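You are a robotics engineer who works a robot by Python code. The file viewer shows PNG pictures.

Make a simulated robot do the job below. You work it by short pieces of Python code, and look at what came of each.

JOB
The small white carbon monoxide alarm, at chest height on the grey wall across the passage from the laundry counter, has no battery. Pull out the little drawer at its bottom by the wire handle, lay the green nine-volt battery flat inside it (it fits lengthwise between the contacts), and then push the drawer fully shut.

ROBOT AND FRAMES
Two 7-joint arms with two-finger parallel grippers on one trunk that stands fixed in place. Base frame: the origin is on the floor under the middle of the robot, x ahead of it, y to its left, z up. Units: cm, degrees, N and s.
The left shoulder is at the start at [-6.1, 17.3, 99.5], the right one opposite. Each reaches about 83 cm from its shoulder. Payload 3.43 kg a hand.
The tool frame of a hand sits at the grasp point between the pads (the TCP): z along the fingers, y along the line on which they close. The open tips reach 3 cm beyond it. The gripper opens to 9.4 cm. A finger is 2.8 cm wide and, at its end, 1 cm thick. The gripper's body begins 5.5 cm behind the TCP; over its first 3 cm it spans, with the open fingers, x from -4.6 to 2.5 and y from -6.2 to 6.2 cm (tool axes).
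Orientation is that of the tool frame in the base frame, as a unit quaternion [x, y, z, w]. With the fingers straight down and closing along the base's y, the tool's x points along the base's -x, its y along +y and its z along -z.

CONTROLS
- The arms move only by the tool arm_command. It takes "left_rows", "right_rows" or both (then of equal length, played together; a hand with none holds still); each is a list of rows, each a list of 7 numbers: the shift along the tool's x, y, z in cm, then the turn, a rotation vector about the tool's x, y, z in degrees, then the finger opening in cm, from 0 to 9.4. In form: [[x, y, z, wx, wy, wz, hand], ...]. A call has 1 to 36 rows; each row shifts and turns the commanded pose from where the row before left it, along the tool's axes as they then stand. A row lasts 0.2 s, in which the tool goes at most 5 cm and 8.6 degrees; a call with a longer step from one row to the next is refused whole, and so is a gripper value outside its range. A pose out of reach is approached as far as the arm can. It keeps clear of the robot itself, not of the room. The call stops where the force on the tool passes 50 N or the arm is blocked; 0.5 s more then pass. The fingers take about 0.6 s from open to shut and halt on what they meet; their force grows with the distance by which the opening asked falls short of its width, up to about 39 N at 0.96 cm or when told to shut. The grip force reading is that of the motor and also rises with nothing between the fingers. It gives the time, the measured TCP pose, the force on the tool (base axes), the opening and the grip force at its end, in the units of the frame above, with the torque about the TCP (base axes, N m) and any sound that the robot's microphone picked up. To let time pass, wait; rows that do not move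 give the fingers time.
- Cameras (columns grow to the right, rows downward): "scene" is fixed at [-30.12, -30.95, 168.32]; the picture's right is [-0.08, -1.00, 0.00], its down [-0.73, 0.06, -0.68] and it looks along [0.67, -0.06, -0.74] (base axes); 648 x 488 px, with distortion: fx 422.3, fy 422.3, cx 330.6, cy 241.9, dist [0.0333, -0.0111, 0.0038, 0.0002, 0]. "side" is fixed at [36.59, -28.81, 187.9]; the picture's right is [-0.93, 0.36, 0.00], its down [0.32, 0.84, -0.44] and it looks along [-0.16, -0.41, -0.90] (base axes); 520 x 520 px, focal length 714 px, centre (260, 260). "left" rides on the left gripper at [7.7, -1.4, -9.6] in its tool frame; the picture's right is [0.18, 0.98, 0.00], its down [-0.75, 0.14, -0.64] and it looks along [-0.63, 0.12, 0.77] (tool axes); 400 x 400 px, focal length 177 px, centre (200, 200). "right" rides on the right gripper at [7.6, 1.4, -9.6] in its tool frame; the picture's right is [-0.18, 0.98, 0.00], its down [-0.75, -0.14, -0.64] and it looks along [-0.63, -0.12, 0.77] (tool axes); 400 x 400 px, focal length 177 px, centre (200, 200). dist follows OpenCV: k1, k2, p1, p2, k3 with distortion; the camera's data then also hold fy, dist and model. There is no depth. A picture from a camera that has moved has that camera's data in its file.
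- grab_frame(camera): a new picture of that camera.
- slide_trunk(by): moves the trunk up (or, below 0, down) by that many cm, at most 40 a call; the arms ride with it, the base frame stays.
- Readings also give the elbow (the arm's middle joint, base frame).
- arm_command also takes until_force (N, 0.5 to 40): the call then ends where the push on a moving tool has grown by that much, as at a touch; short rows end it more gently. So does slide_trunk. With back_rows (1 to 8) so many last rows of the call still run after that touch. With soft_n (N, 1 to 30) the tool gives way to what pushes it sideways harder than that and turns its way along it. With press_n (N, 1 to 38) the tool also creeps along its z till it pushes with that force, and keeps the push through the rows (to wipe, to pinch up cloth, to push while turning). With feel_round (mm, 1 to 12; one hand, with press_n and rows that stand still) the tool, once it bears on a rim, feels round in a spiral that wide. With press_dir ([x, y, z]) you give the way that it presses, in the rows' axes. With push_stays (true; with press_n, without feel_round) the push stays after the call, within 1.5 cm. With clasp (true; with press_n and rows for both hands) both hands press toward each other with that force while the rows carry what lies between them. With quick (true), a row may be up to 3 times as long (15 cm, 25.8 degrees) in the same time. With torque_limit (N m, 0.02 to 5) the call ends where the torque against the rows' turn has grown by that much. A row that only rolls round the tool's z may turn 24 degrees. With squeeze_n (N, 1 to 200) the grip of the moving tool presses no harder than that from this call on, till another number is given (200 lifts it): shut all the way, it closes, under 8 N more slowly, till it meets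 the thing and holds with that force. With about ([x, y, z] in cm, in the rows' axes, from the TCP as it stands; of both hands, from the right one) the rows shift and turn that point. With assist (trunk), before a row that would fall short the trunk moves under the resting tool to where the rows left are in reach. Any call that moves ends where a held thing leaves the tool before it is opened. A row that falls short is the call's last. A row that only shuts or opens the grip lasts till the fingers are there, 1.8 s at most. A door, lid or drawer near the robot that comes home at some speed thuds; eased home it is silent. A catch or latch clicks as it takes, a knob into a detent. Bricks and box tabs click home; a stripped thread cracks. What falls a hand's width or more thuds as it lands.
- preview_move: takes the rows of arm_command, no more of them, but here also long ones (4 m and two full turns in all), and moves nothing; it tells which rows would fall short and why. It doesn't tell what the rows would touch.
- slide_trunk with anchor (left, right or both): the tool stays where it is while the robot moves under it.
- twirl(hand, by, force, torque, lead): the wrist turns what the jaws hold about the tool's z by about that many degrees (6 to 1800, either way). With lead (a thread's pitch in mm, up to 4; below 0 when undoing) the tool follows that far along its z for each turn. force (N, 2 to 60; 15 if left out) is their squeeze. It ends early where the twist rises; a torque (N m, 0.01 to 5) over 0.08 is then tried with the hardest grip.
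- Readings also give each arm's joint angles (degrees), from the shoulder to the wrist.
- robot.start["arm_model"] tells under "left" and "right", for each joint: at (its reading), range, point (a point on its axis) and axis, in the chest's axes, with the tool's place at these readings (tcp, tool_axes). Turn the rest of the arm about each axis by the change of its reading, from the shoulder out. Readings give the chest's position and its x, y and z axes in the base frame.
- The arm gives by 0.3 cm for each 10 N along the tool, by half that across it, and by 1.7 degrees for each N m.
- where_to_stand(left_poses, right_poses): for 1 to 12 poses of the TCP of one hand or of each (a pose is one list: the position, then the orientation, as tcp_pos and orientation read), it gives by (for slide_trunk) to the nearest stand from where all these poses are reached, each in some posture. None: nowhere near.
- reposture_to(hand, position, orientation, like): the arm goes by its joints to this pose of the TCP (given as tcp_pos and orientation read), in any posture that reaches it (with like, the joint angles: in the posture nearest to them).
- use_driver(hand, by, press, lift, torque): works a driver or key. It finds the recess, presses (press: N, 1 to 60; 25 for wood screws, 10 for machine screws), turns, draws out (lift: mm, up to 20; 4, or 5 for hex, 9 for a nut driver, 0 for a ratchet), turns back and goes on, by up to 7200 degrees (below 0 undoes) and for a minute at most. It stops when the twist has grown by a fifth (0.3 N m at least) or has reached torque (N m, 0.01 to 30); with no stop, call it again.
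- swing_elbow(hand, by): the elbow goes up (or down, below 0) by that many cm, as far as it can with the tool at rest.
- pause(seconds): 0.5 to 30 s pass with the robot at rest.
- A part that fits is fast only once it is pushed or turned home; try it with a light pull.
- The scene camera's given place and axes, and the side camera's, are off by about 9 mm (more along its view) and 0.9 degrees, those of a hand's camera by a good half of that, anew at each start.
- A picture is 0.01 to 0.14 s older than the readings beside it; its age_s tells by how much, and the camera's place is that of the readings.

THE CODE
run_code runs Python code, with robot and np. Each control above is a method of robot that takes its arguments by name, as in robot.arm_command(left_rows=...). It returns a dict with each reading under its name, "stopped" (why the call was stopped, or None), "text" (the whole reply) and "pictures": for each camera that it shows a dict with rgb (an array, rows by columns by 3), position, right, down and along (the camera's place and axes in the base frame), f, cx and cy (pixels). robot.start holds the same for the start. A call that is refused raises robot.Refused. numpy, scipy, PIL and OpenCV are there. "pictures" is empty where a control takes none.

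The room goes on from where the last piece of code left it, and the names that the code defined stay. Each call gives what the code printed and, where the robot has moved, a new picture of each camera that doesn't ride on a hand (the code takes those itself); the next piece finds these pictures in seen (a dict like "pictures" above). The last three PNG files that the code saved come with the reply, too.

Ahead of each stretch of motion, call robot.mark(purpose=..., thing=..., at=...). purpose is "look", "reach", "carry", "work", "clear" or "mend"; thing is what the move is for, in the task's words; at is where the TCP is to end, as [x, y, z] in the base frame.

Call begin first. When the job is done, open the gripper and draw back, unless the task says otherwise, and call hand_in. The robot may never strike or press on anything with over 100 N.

Request:
begin()

```text
The code runs in /workdir/runs/start0.
t: 0.0
left_tcp_pos: [29.65, -2.12, 122.78]
left_orientation: [0.0, 1.0, 0.001, 0.0]
left_ft_force: [-0.7, 0.0, -0.4]
left_torque: [-0.03, -0.02, -0.01]
left_gripper_width: 9.38
left_finger_force: 0.0
left_joint angles: [-61.8, 27.9, -22.9, 46.6, -11.2, 113.4, 35.3]
left_elbow: [7.95, 12.32, 128.17]
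right_tcp_pos: [2.58, -43.25, 122.92]
right_orientation: [0.001, 1.0, 0.0, 0.0]
right_ft_force: [0.6, 0.0, -0.1]
right_torque: [0.02, 0.0, -0.02]
right_gripper_width: 9.41
right_finger_force: 0.0
right_joint angles: [58.7, -29.1, -5.3, 81.6, -3.6, 105.6, -67.0]
right_elbow: [-8.03, -17.84, 132.05]
trunk travel left (down, up): [-27.3, 6.3]
chest position: [-9.06, 0.02, 99.88]
chest axes: [[0.9888, 0.0, -0.1489], [0.0, 1.0, 0.0], [0.1489, 0.0, 0.9888]]
at 0 s; pictures: scene, side
```

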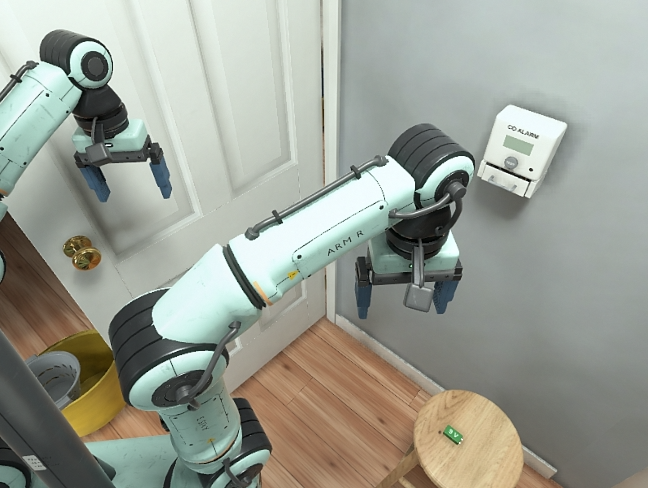

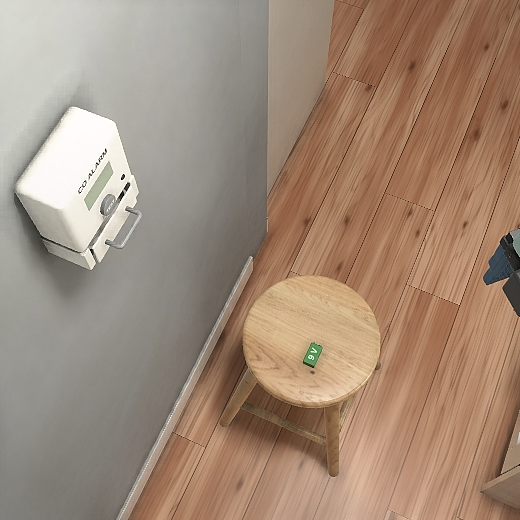

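```python
import numpy as np, cv2
from PIL import Image
print(robot.start.keys())
for k,v in robot.start.items():
    if k not in('pictures','text'): print(k,v)
P=robot.start['pictures']
for c,p in P.items():
    print(c,{k:v for k,v in p.items() if k!='rgb'})
def crop(p,box,s,name):
    im=Image.fromarray(p['rgb']).crop(box); im=im.resize((im.width*s,im.height*s),Image.BICUBIC); im.save(name)
crop(P['scene'],(460,90,590,220),7,'a.png')
crop(P['side'],(0,90,180,290),5,'b.png')
```

```text
dict_keys(['stopped', 'text', 't', 'left_tcp_pos', 'left_orientation', 'left_ft_force', 'left_torque', 'left_gripper_width', 'left_finger_force', 'left_joint angles', 'left_elbow', 'right_tcp_pos', 'right_orientation', 'right_ft_force', 'right_torque', 'right_gripper_width', 'right_finger_force', 'right_joint angles', 'right_elbow', 'trunk travel left (down, up)', 'chest position', 'chest axes', 'pictures', 'arm_model'])
stopped None
t 0.0
left_tcp_pos [29.65, -2.12, 122.78]
left_orientation [0.0, 1.0, 0.001, 0.0]
left_ft_force [-0.7, 0.0, -0.4]
left_torque [-0.03, -0.02, -0.01]
left_gripper_width 9.38
left_finger_force 0.0
left_joint angles [-61.8, 27.9, -22.9, 46.6, -11.2, 113.4, 35.3]
left_elbow [7.95, 12.32, 128.17]
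right_tcp_pos [2.58, -43.25, 122.92]
right_orientation [0.001, 1.0, 0.0, 0.0]
right_ft_force [0.6, 0.0, -0.1]
right_torque [0.02, 0.0, -0.02]
right_gripper_width 9.41
right_finger_force 0.0
right_joint angles [58.7, -29.1, -5.3, 81.6, -3.6, 105.6, -67.0]
right_elbow [-8.03, -17.84, 132.05]
trunk travel left (down, up) [-27.3, 6.3]
chest position [-9.06, 0.02, 99.88]
chest axes [[0.9888, 0.0, -0.1489], [0.0, 1.0, 0.0], [0.1489, 0.0, 0.9888]]
arm_model {'left': {'at': [-61.79, 27.95, -22.9, 46.61, -11.16, 113.44, 35.31], 'range': [[-129.0, 129.0], [-84.0, 118.0], [-147.0, 147.0], [2.0, 147.0], [-164.0, 164.0], [-115.0, 115.0], [-172.0, 172.0]], 'point': [[3.0, 11.92, -14.85], [3.0, 17.34, 0.0], [5.14, 16.52, 9.4], [12.72, 12.3, 30.53], [18.01, 8.61, 38.39], [31.79, -2.11, 48.62], [32.83, -2.11, 41.7]], 'axis': [[0.0, 0.3429, 0.9394], [0.8812, 0.4441, -0.1621], [-0.2216, 0.0851, -0.9714], [0.6493, 0.7561, -0.0819], [-0.6809, 0.53, -0.5055], [0.5715, 0.8161, 0.086], [-0.1495, 0.0005, 0.9888]], 'slides': [False, False, False, False, False, False, False], 'tcp': [34.85, -2.12, 28.35], 'tool_axes': [[-0.9888, -0.0002, -0.1495], [-0.0001, 1.0, -0.0005], [0.1495, -0.0005, -0.9888]]}, 'right': {'at': [58.69, -29.13, -5.29, 81.61, -3.63, 105.64, -66.98], 'range': [[-129.0, 129.0], [-84.0, 118.0], [-147.0, 147.0], [2.0, 147.0], [-164.0, 164.0], [-115.0, 115.0], [-172.0, 172.0]], 'point': [[3.0, -11.92, -14.85], [3.0, -17.34, 0.0], [0.55, -16.46, 9.32], [-3.83, -17.63, 31.71], [-1.75, -25.28, 38.07], [4.98, -43.21, 44.6], [6.02, -43.21, 37.68]], 'axis': [[0.0, 0.3429, -0.9394], [0.8544, 0.4882, 0.1782], [-0.253, 0.0912, 0.9632], [0.8926, 0.4061, 0.196], [0.3323, -0.8862, 0.3227], [0.9101, 0.3912, 0.137], [0.1489, 0.0, -0.9889]], 'slides': [False, False, False, False, False, False, False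], 'tcp': [8.03, -43.21, 24.33], 'tool_axes': [[-0.9889, -0.0001, -0.1489], [-0.0001, 1.0, -0.0001], [0.1489, 0.0, -0.9889]]}}
scene {'position': array([-30.12, -30.95, 168.32]), 'right': array([-0.0822, -0.9966,  0.    ]), 'down': array([-0.7336,  0.0605, -0.6769]), 'along': array([ 0.6746, -0.0556, -0.7361]), 'f': 422.3, 'cx': 330.6, 'cy': 241.9, 'fy': 422.3, 'dist': array([ 0.0333, -0.0111,  0.0038,  0.0002,  0.    ]), 'model': 'radial', 'age_s': 0.031}
right {'position': array([ -5.13, -41.84, 132.43]), 'right': array([1.831e-01, 9.831e-01, 5.000e-04]), 'down': array([ 0.7534, -0.1407,  0.6424]), 'along': array([ 0.6315, -0.1172, -0.7664]), 'f': 176.8, 'cx': 200.0, 'cy': 200.0, 'age_s': 0.043}
left {'position': array([ 22.01,  -3.64, 132.42]), 'right': array([-1.844e-01,  9.829e-01,  2.000e-04]), 'down': array([0.753 , 0.1412, 0.6426]), 'along': array([ 0.6316,  0.1186, -0.7661]), 'f': 176.8, 'cx': 200.0, 'cy': 200.0, 'age_s': 0.038}
side {'position': array([ 36.59, -28.81, 187.9 ]), 'right': array([-0.9336,  0.3582,  0.    ]), 'down': array([ 0.3224,  0.8403, -0.4358]), 'along': array([-0.1561, -0.4069, -0.9   ]), 'f': 714.3, 'cx': 260.0, 'cy': 260.0, 'age_s': 0.039}
at 0 s; pictures: a.png, b.png
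```

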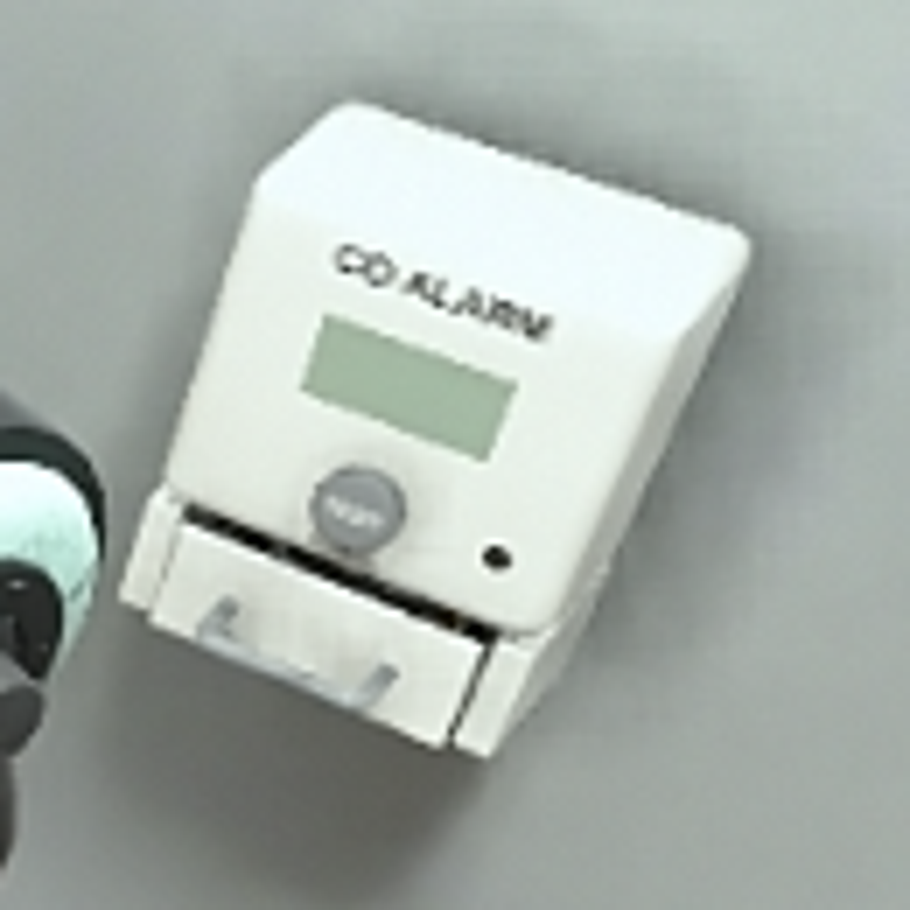

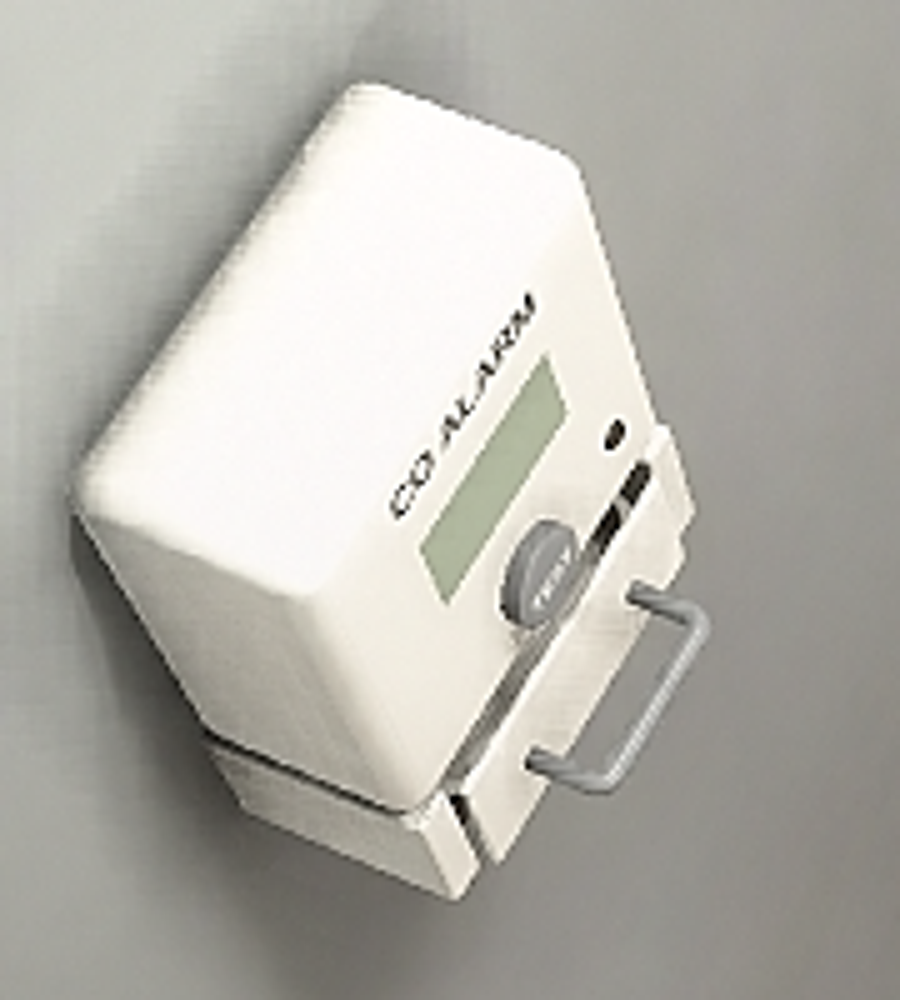

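```python
crop(P['scene'],(420,400,490,470),12,'a.png')
crop(P['side'],(280,320,350,390),12,'b.png')
Image.fromarray(np.hstack([P['left']['rgb'],P['right']['rgb']])).resize((1600,800),Image.BICUBIC).save('c.png')
```

```text
at 0 s; pictures: a.png, b.png, c.png
```

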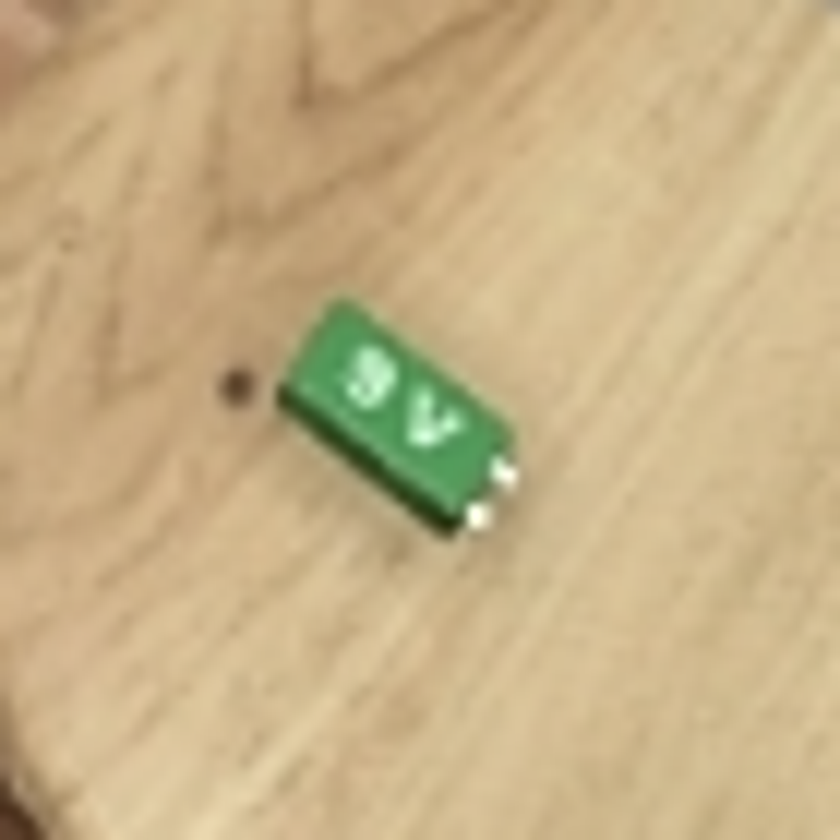

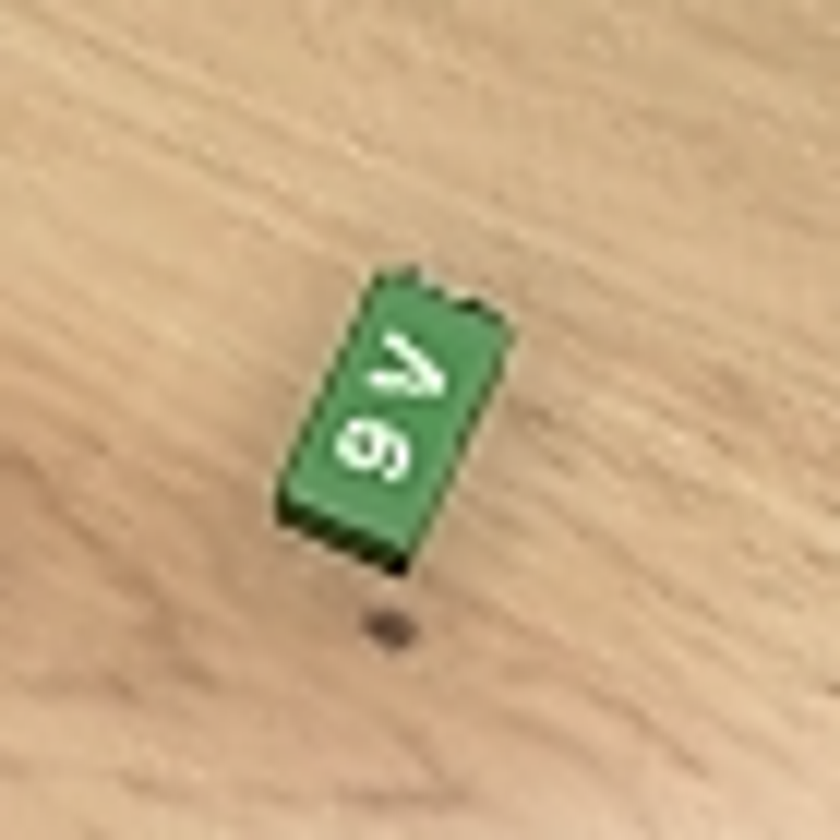

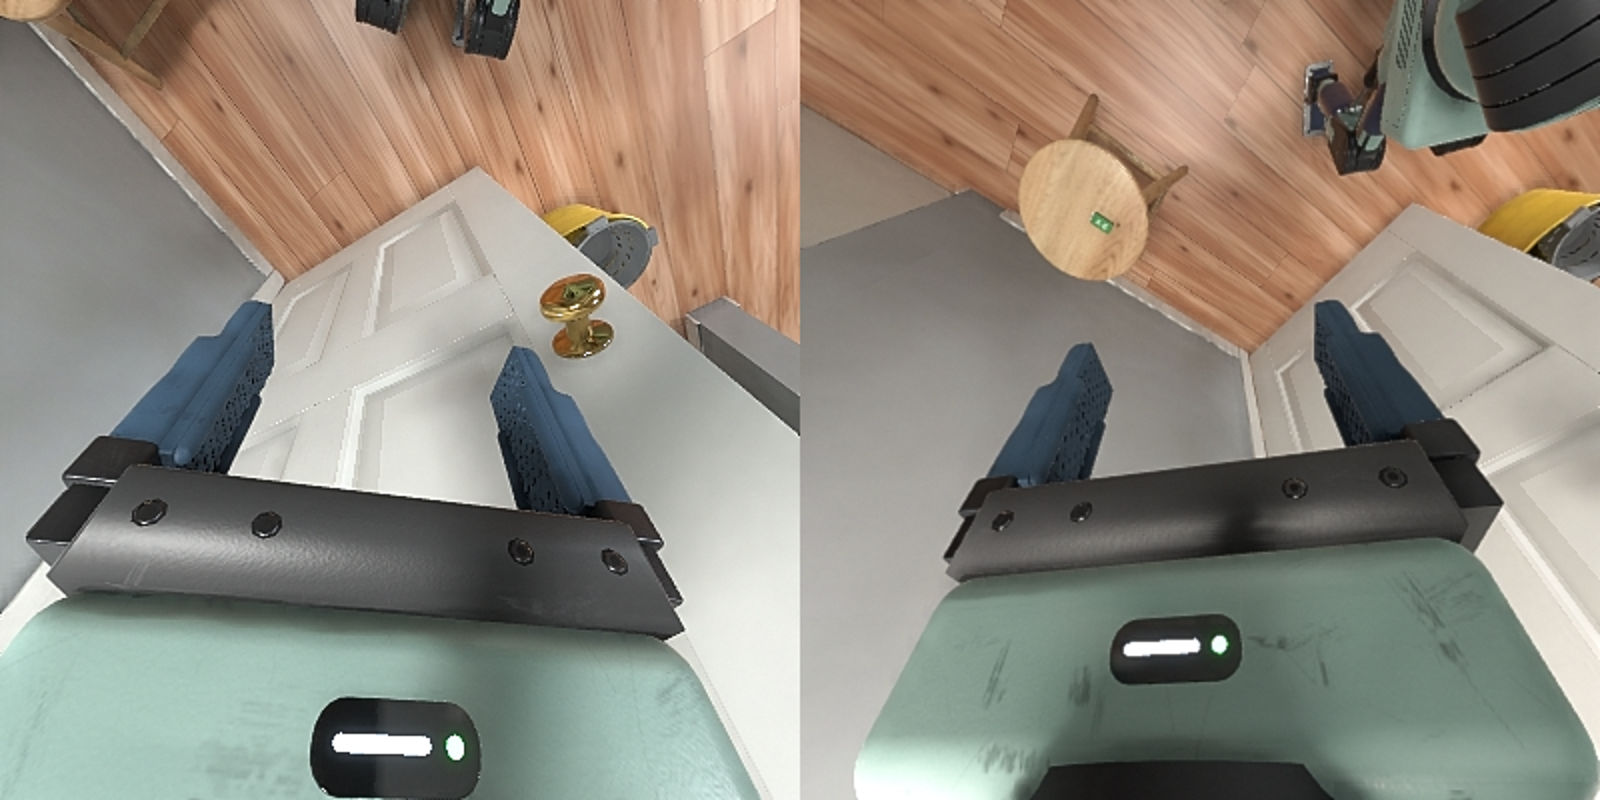

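```python
from scipy.spatial.transform import Rotation as R
np.set_printoptions(precision=2,suppress=True)
def ray(p,uv):
    u,v=uv
    if 'dist' in p:
        K=np.array([[p['f'],0,p['cx']],[0,p.get('fy',p['f']),p['cy']],[0,0,1]])
        x,y=cv2.undistortPoints(np.array([[[u,v]]],float),K,np.array(p['dist']))[0,0]
    else: x,y=(u-p['cx'])/p['f'],(v-p['cy'])/p['f']
    d=x*np.array(p['right'])+y*np.array(p['down'])+np.array(p['along'])
    return np.array(p['position'],float),d/np.linalg.norm(d)
def proj(p,X):
    X=np.atleast_2d(np.array(X,float))-np.array(p['position'])
    c=np.stack([X@p['right'],X@p['down'],X@p['along']],1)
    K=np.array([[p['f'],0,p['cx']],[0,p.get('fy',p['f']),p['cy']],[0,0,1]])
    return cv2.projectPoints(c,np.zeros(3),np.zeros(3),K,np.array(p.get('dist',np.zeros(5)),float))[0][:,0]
def tri(*obs):
    A=np.zeros((3,3));b=np.zeros(3);rs=[ray(p,uv) for p,uv in obs]
    for o,d in rs:
        M=np.eye(3)-np.outer(d,d);A+=M;b+=M@o
    X=np.linalg.solve(A,b)
    return X,np.array([np.linalg.norm(np.cross(X-o,d)) for o,d in rs])
def onz(p,uv,z):
    o,d=ray(p,uv);return o+d*(z-o[2])/d[2]
sc=lambda x,y:(460+x/7,90+y/7); sd=lambda x,y:(x/5,90+y/5)
pts={'lcdTL':((325,313),(419,549)),'lcdTR':((519,381),(549,353)),'lcdBR':((490,463),(569,410)),'lcdBL':((300,389),(446,605)),
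'led':((497,557),(615,434)),'hL':((229,603),(535,762)),'hR':((388,671),(635,594)),'hLo':((203,640),(607,786)),'hRo':((364,711),(703,622)),
'drTL':((184,521),(461,792)),'drTR':((487,645),(653,470)),'drBL':((151,622),(497,864)),'drBR':((443,748),(686,552)),'BL':((120,598),(457,899)),'BR':((490,757),(696,513))}
T={}
for k,(a,b) in pts.items():
    X,e=tri((P['scene'],sc(*a)),(P['side'],sd(*b)));T[k]=X;print(k,X,e)
sc2=lambda x,y:(420+x/12,400+y/12); sd2=lambda x,y:(280+x/12,320+y/12)
bp={'b1':((340,294),(277,490)),'b2':((280,380),(408,556)),'b3':((458,519),(517,322)),'b4':((519,432),(385,264)),'knot':((236,386),(390,629))}
for k,(a,b) in bp.items():
    X,e=tri((P['scene'],sc2(*a)),(P['side'],sd2(*b)));T[k]=X;print(k,X,e, proj(P['right'],X))
for uv in [(336,323),(440,397),(552,478)]: print(onz(P['scene'],uv,0))
for uv in [(253,268),(128,519)]: print(onz(P['side'],uv,0))
for uv in [(325,317),(230,393)]: print('door',onz(P['scene'],uv,0))
crop(P['right'],(100,60,190,150),10,'a.png')
```

```text
lcdTL [ 40.31 -72.55 120.4 ] [0.44 0.44]
lcdTR [ 36.27 -76.4  120.6 ] [0.37 0.37]
lcdBR [ 36.25 -76.61 117.87] [0.42 0.42]
lcdBL [ 40.25 -72.59 117.85] [0.44 0.44]
led [ 35.4  -77.44 115.14] [0.42 0.42]
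hL [ 39.76 -72.42 110.27] [0.36 0.36]
hR [ 36.15 -76.06 110.3 ] [0.37 0.37]
hLo [ 38.31 -71.21 110.08] [0.41 0.41]
hRo [ 34.79 -74.91 109.95] [0.36 0.36]
drTL [ 41.54 -71.13 112.19] [0.41 0.41]
drTR [ 34.77 -77.91 112.37] [0.46 0.46]
drBL [ 41.48 -71.13 108.24] [0.4 0.4]
drBR [ 34.58 -77.82 108.5 ] [0.44 0.44]
BL [ 42.65 -70.49 108.33] [0.42 0.42]
BR [ 33.99 -78.93 108.53] [0.35 0.35]
b1 [ 11.43 -68.66  42.75] [0.39 0.39] [[149.79 111.18]]
b2 [  9.7  -66.79  42.51] [0.4 0.4] [[152.42 106.19]]
b3 [  6.28 -69.97  42.84] [0.39 0.39] [[142.8   99.52]]
b4 [  8.04 -71.89  42.83] [0.32 0.32] [[140.33 104.68]]
knot [ 10.19 -66.16  40.77] [0.36 0.36] [[154.84 106.19]]
[ 73.55 -41.98   0.  ]
[ 36.22 -80.56   0.  ]
[   5.13 -112.37    0.  ]
[   6.83 -112.08    0.  ]
[ 60.27 -58.72   0.  ]
door [ 77.16 -37.18   0.  ]
door [44.77  3.78  0.  ]
at 0 s; pictures: a.png
```

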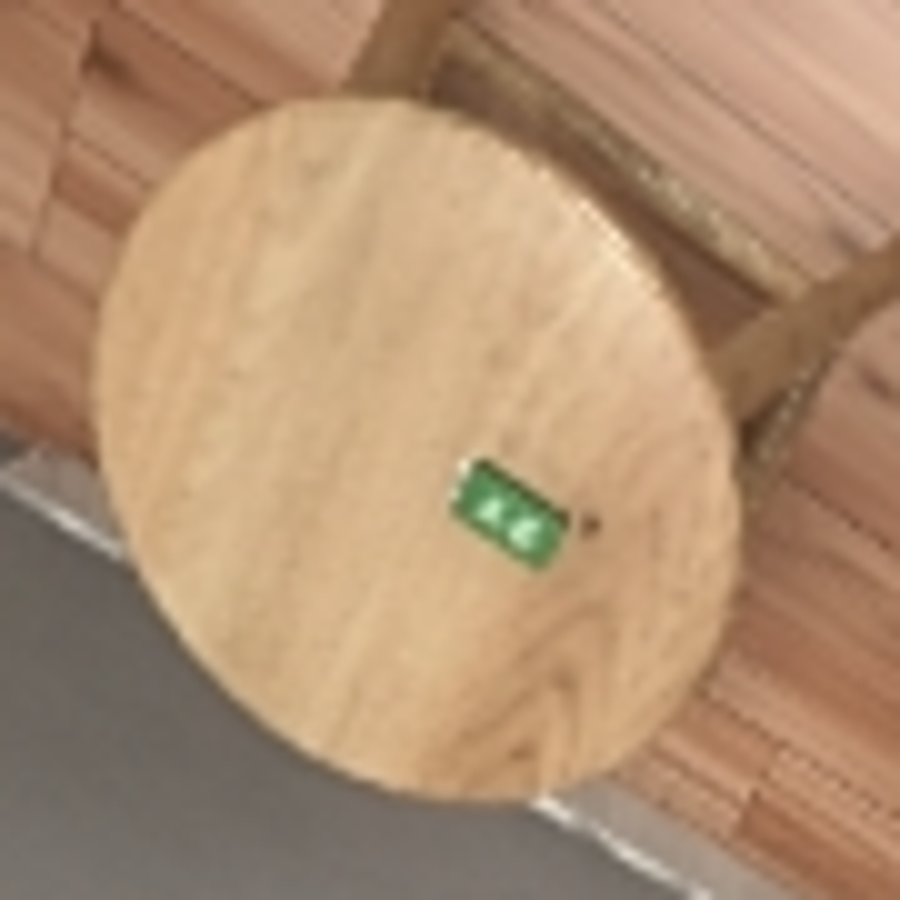

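```python
ang=np.radians(45.3)
w=np.array([np.cos(ang),np.sin(ang),0]); n=np.array([-w[1],w[0],0]); up=np.array([0,0,1.]); d=-n
def ori(y,z):
    z=np.array(z,float);z/=np.linalg.norm(z);y=np.array(y,float);y=y-z*(y@z);y/=np.linalg.norm(y)
    return R.from_matrix(np.stack([np.cross(y,z),y,z],1))
last=robot.start
def cur(r=None):
    r=r or last
    return np.array(r['right_tcp_pos'],float),R.from_quat(r['right_orientation'])
def rows_from(poses,p0,R0):
    rows=[]
    for p,Rr,g in poses:
        rows.append([*map(float,R0.inv().apply(p-p0)),*map(float,(R0.inv()*Rr).as_rotvec(degrees=True)),float(np.clip(g,0,9.4))]);p0,R0=p,Rr
    return rows
H=(T['hLo']+T['hRo'])/2; F=(T['hL']+T['hR'])/2
W=lambda X:np.array([(X-F)@w,(X-F)@n,X[2]])
for k in T: print(k,W(T[k]))
p0,R0=cur()
for y in (up,-up):
    Rg=ori(y,d); print((R0.inv()*Rg).magnitude()*57.3)
    r=robot.preview_move(right_rows=rows_from([(H+n*11,Rg,3),(H+n*1.6,Rg,3)],p0,R0))
    print(r['text'])
B=np.mean([T[k] for k in('b1','b2','b3','b4')],0)
for tl in (20,30,45):
    Rb=ori(w,-up*np.cos(np.radians(tl))+d*np.sin(np.radians(tl)))
    print(tl,robot.where_to_stand(right_poses=[[*B,*Rb.as_quat()],[*(F+n*3+up*3),*Rb.as_quat()]])['text'])
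crop(P['scene'],(340,230,480,330),7,'a.png')
crop(P['side'],(460,210,520,330),7,'b.png')
```

```text
lcdTL [  2.85  -0.48 120.4 ]
lcdTR [ -2.72  -0.32 120.6 ]
lcdBR [ -2.88  -0.45 117.87]
lcdBL [  2.79  -0.47 117.85]
led [ -4.07  -0.43 115.14]
hL [  2.56  -0.   110.27]
hR [ -2.56   0.   110.3 ]
hLo [  2.4    1.88 110.08]
hRo [ -2.7    1.78 109.95]
drTL [  4.73  -0.35 112.19]
drTR [ -4.85  -0.32 112.37]
drBL [  4.7   -0.32 108.24]
drBR [ -4.92  -0.11 108.5 ]
BL [  5.97  -0.69 108.33]
BR [ -6.12  -0.48 108.53]
b1 [-14.69  22.78  42.75]
b2 [-14.58  25.33  42.51]
b3 [-19.24  25.51  42.84]
b4 [-19.37  22.92  42.83]
knot [-13.78  25.42  40.77]
148.32998360281695
every row is in reach
98.57706027287998
every row is in reach
20 by: None
30 by: None
45 by: None
at 0 s; pictures: scene, side, a.png, b.png
```

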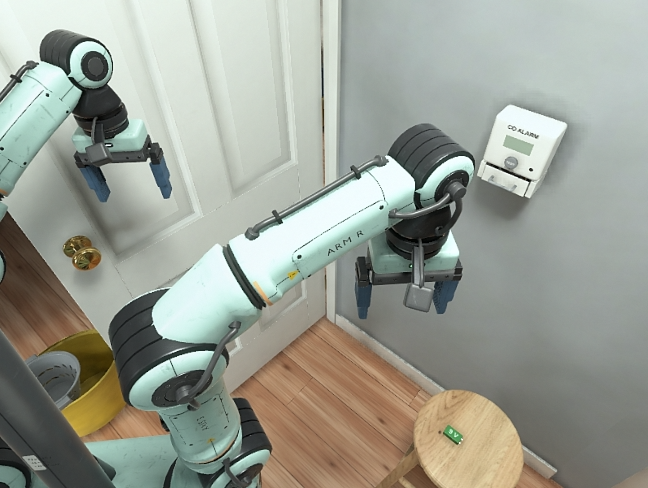

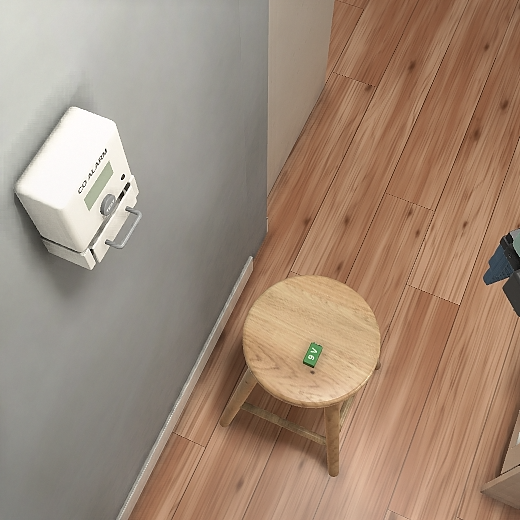

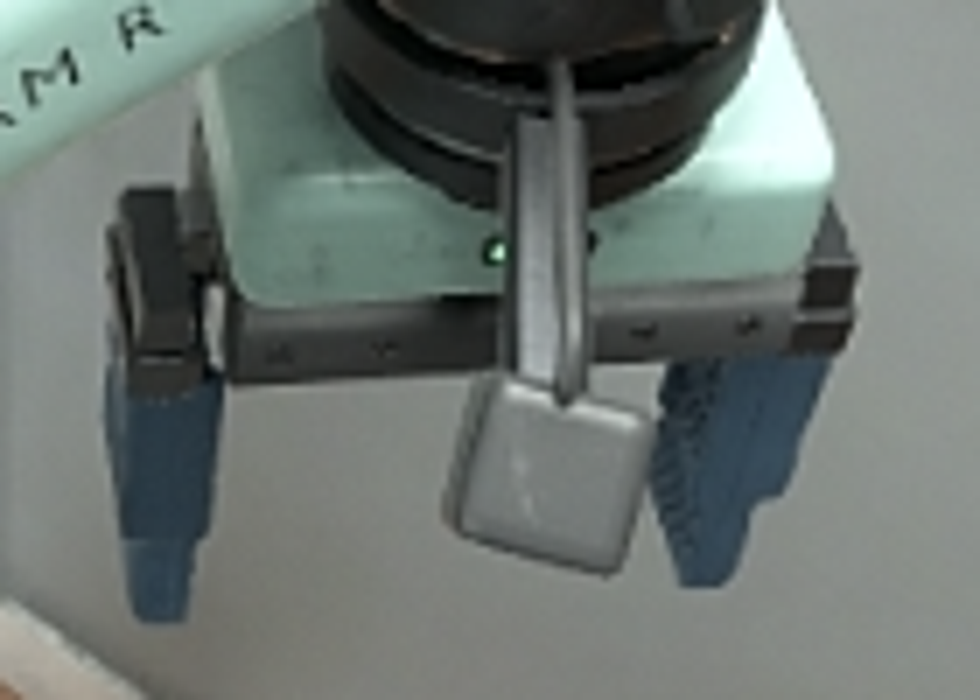

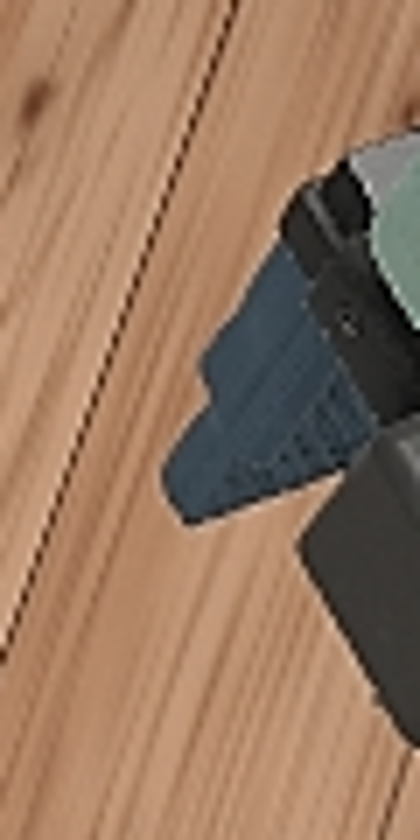

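```python
for tl in (15,25,35,45):
    Rb=ori(w,-up*np.cos(np.radians(tl))+d*np.sin(np.radians(tl)))
    print(tl,'bat',robot.where_to_stand(right_poses=[[*B,*Rb.as_quat()]])['text'],'| drawer',robot.where_to_stand(right_poses=[[*(F+n*3.5+up*1),*Rb.as_quat()],[*(F+n*4+up*6),*Rb.as_quat()]])['text'])
crop(P['right'],(80,160,180,260),10,'a.png')
crop(P['right'],(240,140,340,240),10,'b.png')
```

```text
15 bat by: -20.0 | drawer by: None
25 bat by: -20.0 | drawer by: None
35 bat by: -20.0 | drawer by: None
45 bat by: -20.0 | drawer by: None
at 0 s; pictures: scene, side, a.png, b.png
```

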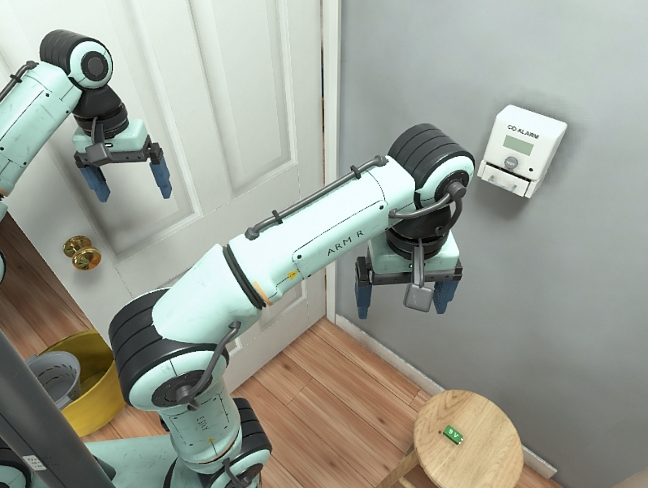

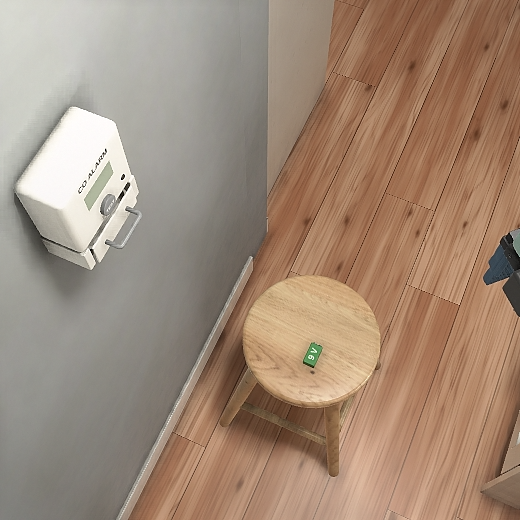

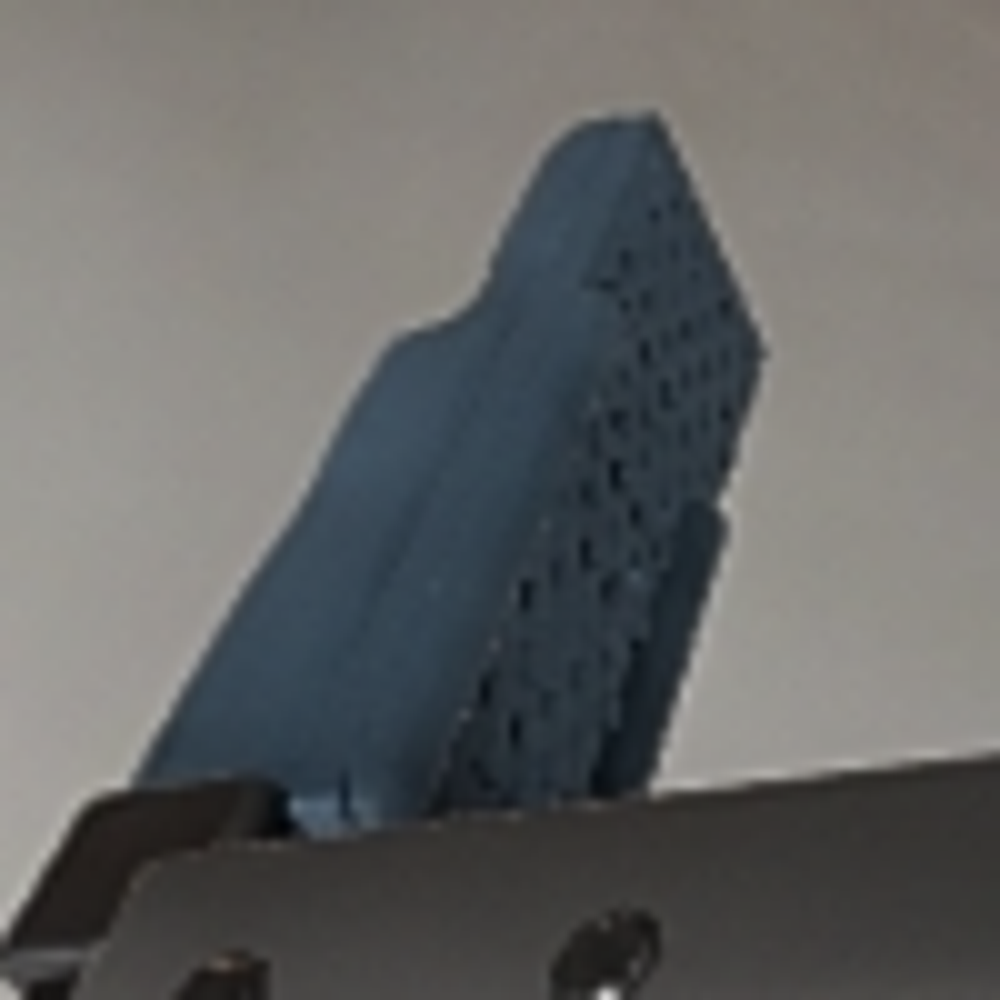

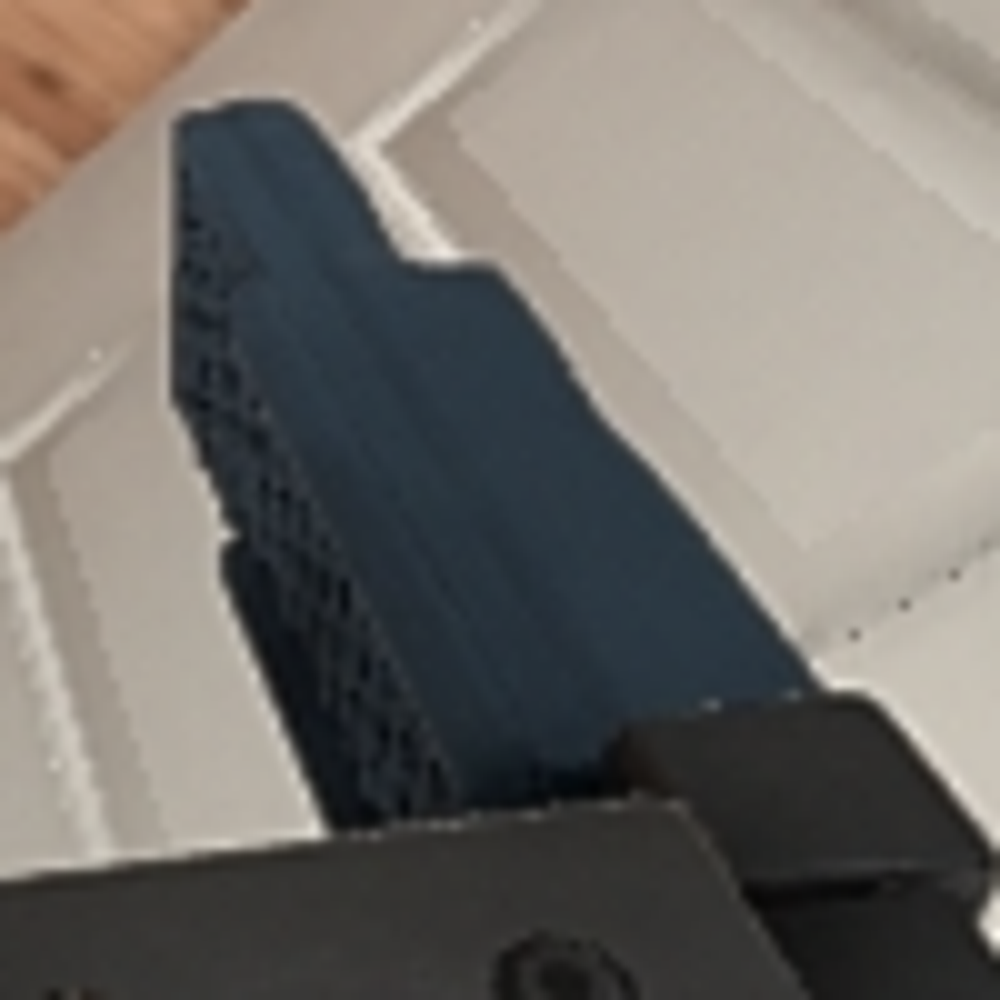

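```python
AM=robot.start['arm_model']['right']
def fk(q,chest=None,pts=False):
    chest=chest or last
    Rm=np.eye(3);t=np.zeros(3);J=[]
    for i in range(7):
        a=np.array(AM['axis'][i]);a/=np.linalg.norm(a);pt=np.array(AM['point'][i])
        J.append(Rm@pt+t)
        Ri=R.from_rotvec(a*np.radians(q[i]-AM['at'][i])).as_matrix()
        t=Rm@(pt-Ri@pt)+t;Rm=Rm@Ri
    C=np.array(chest['chest axes']).T;c=np.array(chest['chest position'])
    p=C@(Rm@np.array(AM['tcp'])+t)+c;Ro=R.from_matrix(C@Rm@np.array(AM['tool_axes']).T)
    return (p,Ro,np.array([C@j+c for j in J])) if pts else (p,Ro)
p,Ro,J=fk(last['right_joint angles'],pts=True);print(p,Ro.as_quat(),J)
for e in (2,10,20,30,40,50,60):
    q=list(AM['at']);q[3]=e;J=fk(q,pts=True)[2];print(e,np.linalg.norm(J[5]-J[1]))
def tilt(tl,y=None):
    y=w if y is None else y
    dd=np.cross(y,up); dd=dd if dd@d>0 else -dd
    return ori(y,-up*np.cos(np.radians(tl))+dd*np.sin(np.radians(tl)))
for tl in (20,30,40,45,50,60,70):
    Rb=tilt(tl); z=Rb.apply([0,0,1])
    for h in (109.8,113.8):
        tip=F+n*2.5;tip[2]=h;pp=tip-z*2.5
        print(tl,h,np.linalg.norm(pp-z*20.5-J[1]).round(1),robot.where_to_stand(right_poses=[[*pp,*Rb.as_quat()]])['text'],robot.preview_move(right_rows=rows_from([(pp,Rb,3)],p0,R0))['text'])
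def tool_ray(p,uv,r):
    o,dd=ray(p,uv);pp,RR=cur(r);return RR.inv().apply(o-pp),RR.inv().apply(dd)
for uv,y in [((80+65.5,160+11),-4.7),((80+76.5,160+35),-4.7),((240+17.5,140+12),4.7),((240+17.2,140+40),4.7)]:
    o,dd=tool_ray(P['right'],uv,robot.start);print(o+dd*(y-o[1])/dd[1])
```

```text
[  2.52 -43.21 122.73] [-0.  1. -0.  0.] [[ -8.3  -11.9   84.75]
 [ -6.09 -17.32  99.43]
 [ -7.13 -16.44 109.01]
 [ -8.12 -17.62 131.81]
 [ -5.11 -25.28 137.78]
 [  2.51 -43.21 143.23]
 [  2.51 -43.21 136.23]]
2 62.11209166379059
10 62.38101534586053
20 62.290483161299164
30 61.726669190376114
40 60.693882039147745
50 59.20001657045165
60 57.256497881271535
20 109.8 69.5 by: None right hand would fall short: row 1 (row 1: the arm is stretched; short by 13.1 cm and 14.0 degrees; no clear posture reaches the last pose from here; with assist the robot looks for a place from which the rows are in reach)
20 113.8 71.4 by: None right hand would fall short: row 1 (row 1: the arm is stretched; short by 16.2 cm and 17.0 degrees; no clear posture reaches the last pose from here; with assist the robot looks for a place from which the rows are in reach)
30 109.8 65.5 by: None right hand would fall short: row 1 (row 1: the arm is stretched; short by 6.2 cm and 7.0 degrees; the last pose is in reach with the trunk moved by 5.0 cm; with assist the robot looks for a place from which the rows are in reach)
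30 113.8 67.5 by: None right hand would fall short: row 1 (row 1: the arm is stretched; short by 10.4 cm and 13.0 degrees; no clear posture reaches the last pose from here; it does with the tool turned by [-21.0, -21.0, 0.0] degrees about the base axes; with assist the robot looks for a place from which the rows are in reach)
40 109.8 61.6 by: None every row is in reach
40 113.8 63.5 by: None right hand would fall short: row 1 (row 1: the arm is stretched; short by 1.7 cm and 2.0 degrees; the last pose is in reach with the trunk moved by 5.0 cm; with assist the robot looks for a place from which the rows are in reach)
45 109.8 59.7 by: None every row is in reach
45 113.8 61.6 by: None every row is in reach
50 109.8 57.9 by: 0.0 every row is in reach
50 113.8 59.7 by: None every row is in reach
60 109.8 54.4 by: 0.0 every row is in reach
60 113.8 56.2 by: 0.0 every row is in reach
70 109.8 51.5 by: 0.0 every row is in reach
70 113.8 53.1 by: 0.0 every row is in reach
[ 0.76 -4.7   3.9 ]
[-2.03 -4.7   4.  ]
[1.07 4.7  3.35]
[-1.46  4.7   3.21]
at 0 s; pictures: scene, side
```

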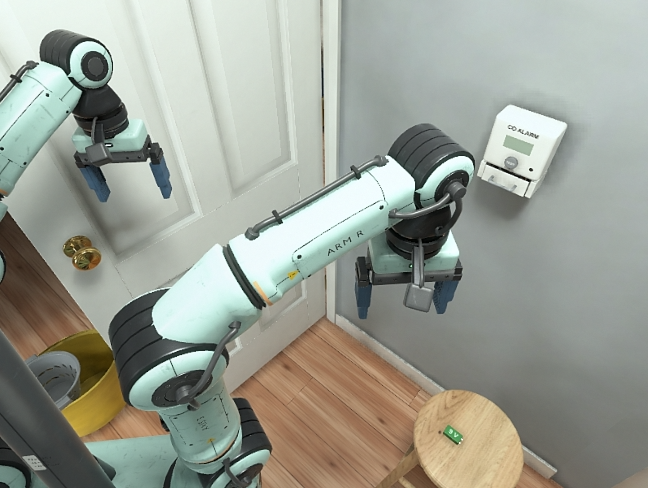

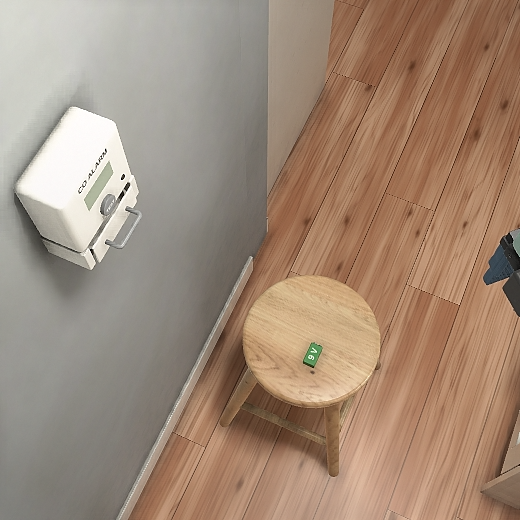

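```python
from scipy.spatial.transform import Slerp
from scipy.interpolate import CubicSpline, PchipInterpolator
def plan(wps,g0=None,vmax=4.5,wmax=8.0,ramp=(2,2),start=None):
    """wps: [(pos,Rot,grip)...]; smooth path through them from the present pose"""
    p0,R0=start or cur(); g0=last['right_gripper_width'] if g0 is None else g0
    Ps=np.array([p0]+[x[0] for x in wps]);Rs=[R0]+[x[1] for x in wps];G=[g0]+[x[2] for x in wps]
    s=[0]
    for i in range(len(wps)): s.append(s[-1]+max(np.linalg.norm(Ps[i+1]-Ps[i])/vmax,np.degrees((Rs[i].inv()*Rs[i+1]).magnitude())/wmax,1e-3))
    fp=PchipInterpolator(s,Ps);fr=Slerp(s,R.concatenate(Rs))
    u=np.linspace(0,s[-1],600);pu=fp(u);ru=fr(u)
    c=np.r_[0,np.cumsum(np.maximum(np.linalg.norm(np.diff(pu,axis=0),axis=1)/vmax,np.degrees((ru[:-1].inv()*ru[1:]).magnitude())/wmax)+1e-9)]
    N=1
    while True:
        v=np.array([min(1,(i+1)/(ramp[0]+1),(N-i)/(ramp[1]+1)) for i in range(N)])
        if v.sum()>=c[-1]:break
        N+=1
    us=np.clip(np.interp(np.cumsum(v)/v.sum()*c[-1],c,u),0,s[-1])
    return rows_from([(fp(x),fr(x),np.interp(x,s,G)) for x in us],p0,R0)
def show(r):
    global last
    last=r
    print({k:r[k] for k in r if k in('stopped','t','chest position','trunk travel left (down, up)') or k.startswith('right') or 'sound' in k});print('W tcp',W(np.array(r['right_tcp_pos'])))
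def run(rows,**kw):
    r=robot.arm_command(right_rows=rows,**kw);show(r);return r
def grab(c): return robot.grab_frame(camera=c)['pictures'][c]
Rg=ori(-up,d)
tgt=H+n*8
rows=plan([(H+n*15,Rg,3.6),(tgt,Rg,3.6)])
print(len(rows),robot.preview_move(right_rows=rows)['text'])
robot.mark(purpose='reach',thing='wire handle of the drawer',at=list(map(float,tgt)))
r1=run(rows)
P1={c:grab(c) for c in('right','side','scene')}
crop(P1['right'],(0,0,400,400),2,'a.png')
crop(P1['side'],(0,90,260,350),4,'b.png')
```

```text
16 every row is in reach
{'stopped': None, 't': 3.8, 'right_tcp_pos': [31.03, -67.26, 109.92], 'right_orientation': [0.273, -0.651, 0.653, -0.274], 'right_ft_force': [0.6, -0.8, -0.6], 'right_torque': [0.0, 0.04, -0.03], 'right_gripper_width': 3.52, 'right_finger_force': 0.1, 'right_joint angles': [50.4, 4.9, -4.1, 105.6, -18.2, -42.5, -80.5], 'right_elbow': [1.92, -32.81, 126.91], "right joints allow a turn about the tool's z of": [250.0, -90.0], 'trunk travel left (down, up)': [-27.3, 6.3], 'chest position': [-9.04, 0.02, 99.93]}
W tcp [  0.09   9.83 109.92]
at 4 s; pictures: scene, side, a.png, b.png
```

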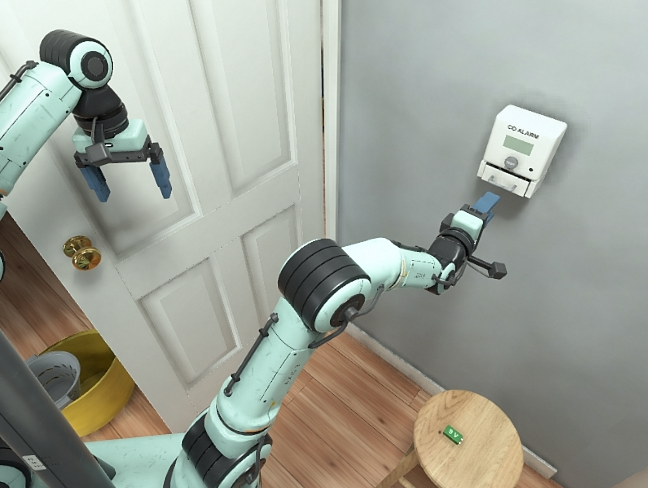

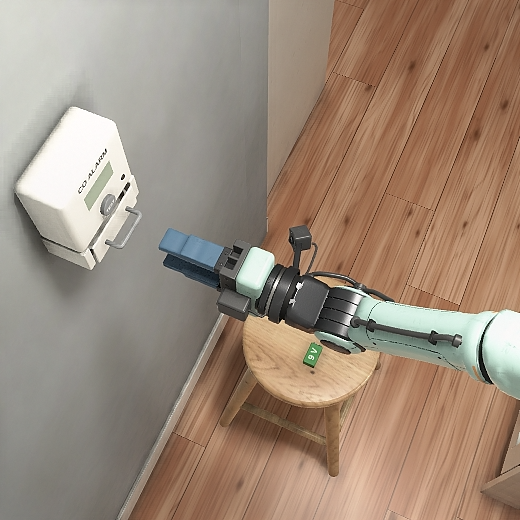

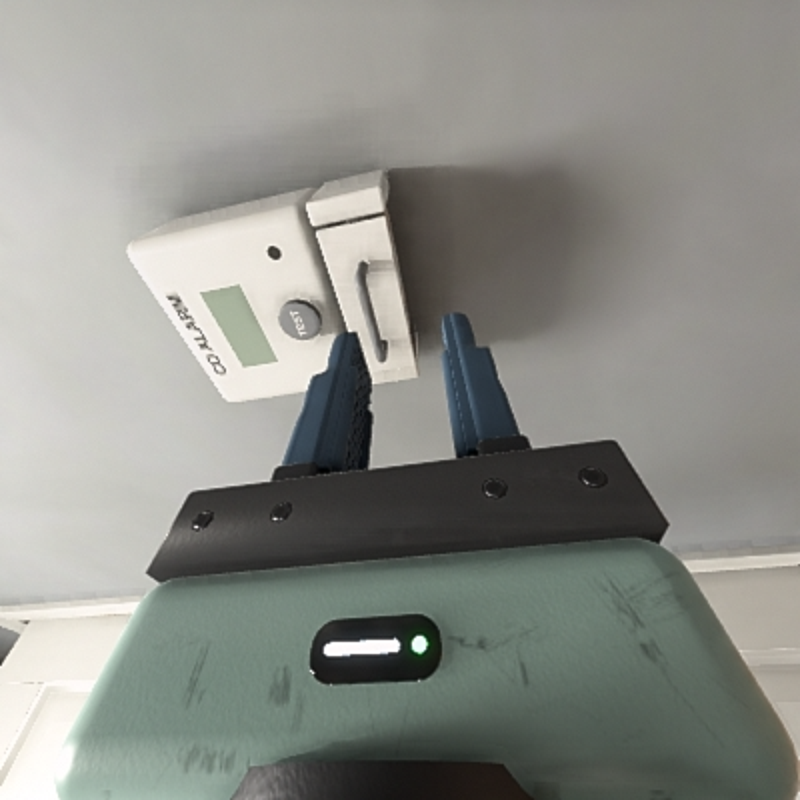

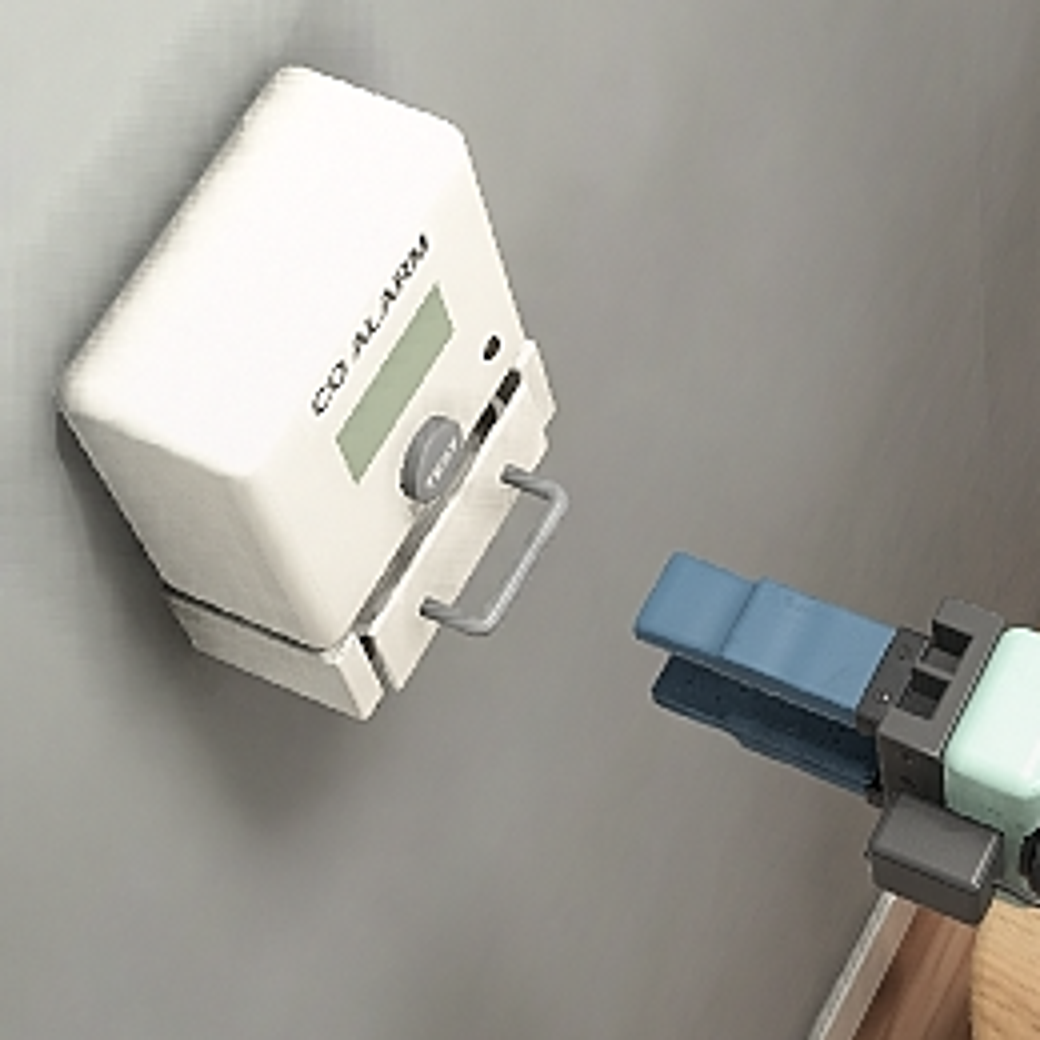

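```python
crop(P1['right'],(85,75,255,245),6,'a.png')
crop(P1['side'],(150,215,230,295),12,'b.png')
crop(P1['scene'],(455,170,525,240),12,'c.png')
pp,RR=cur()
for c in P1:
    print(c,[ (sx,sy,proj(P1[c],pp+RR.apply([sx*1.4,sy*1.76,3]))[0]) for sx in(1,-1) for sy in (1,-1)])
for k in pts: print(k,(proj(P1['right'],T[k])[0]-[85,75])*6)
```

```text
right [(1, 1, array([218.84, 154.72])), (1, -1, array([174.65, 162.29])), (-1, 1, array([222.59, 184.22])), (-1, -1, array([183.24, 190.17]))]
side [(1, 1, array([173.82, 247.3 ])), (1, -1, array([170.74, 234.14])), (-1, 1, array([163.69, 265.84])), (-1, -1, array([160.19, 253.21]))]
scene [(1, 1, array([494.32, 206.77])), (1, -1, array([499.28, 193.98])), (-1, 1, array([481.83, 201.01])), (-1, -1, array([486.34, 188.24]))]
lcdTL [244.37 596.25]
lcdTR [ 96.41 348.99]
lcdBR [232.2  310.16]
lcdBL [352.85 575.53]
led [347.74 210.29]
hL [695.56 518.84]
hR [640.42 254.66]
hLo [704.03 557.51]
hRo [655.76 273.62]
drTL [627.92 613.12]
drTR [487.42 126.95]
drBL [806.39 584.55]
drBR [720.86  73.04]
BL [807.27 624.42]
BR [705.37 -21.21]
at 4 s; pictures: a.png, b.png, c.png
```

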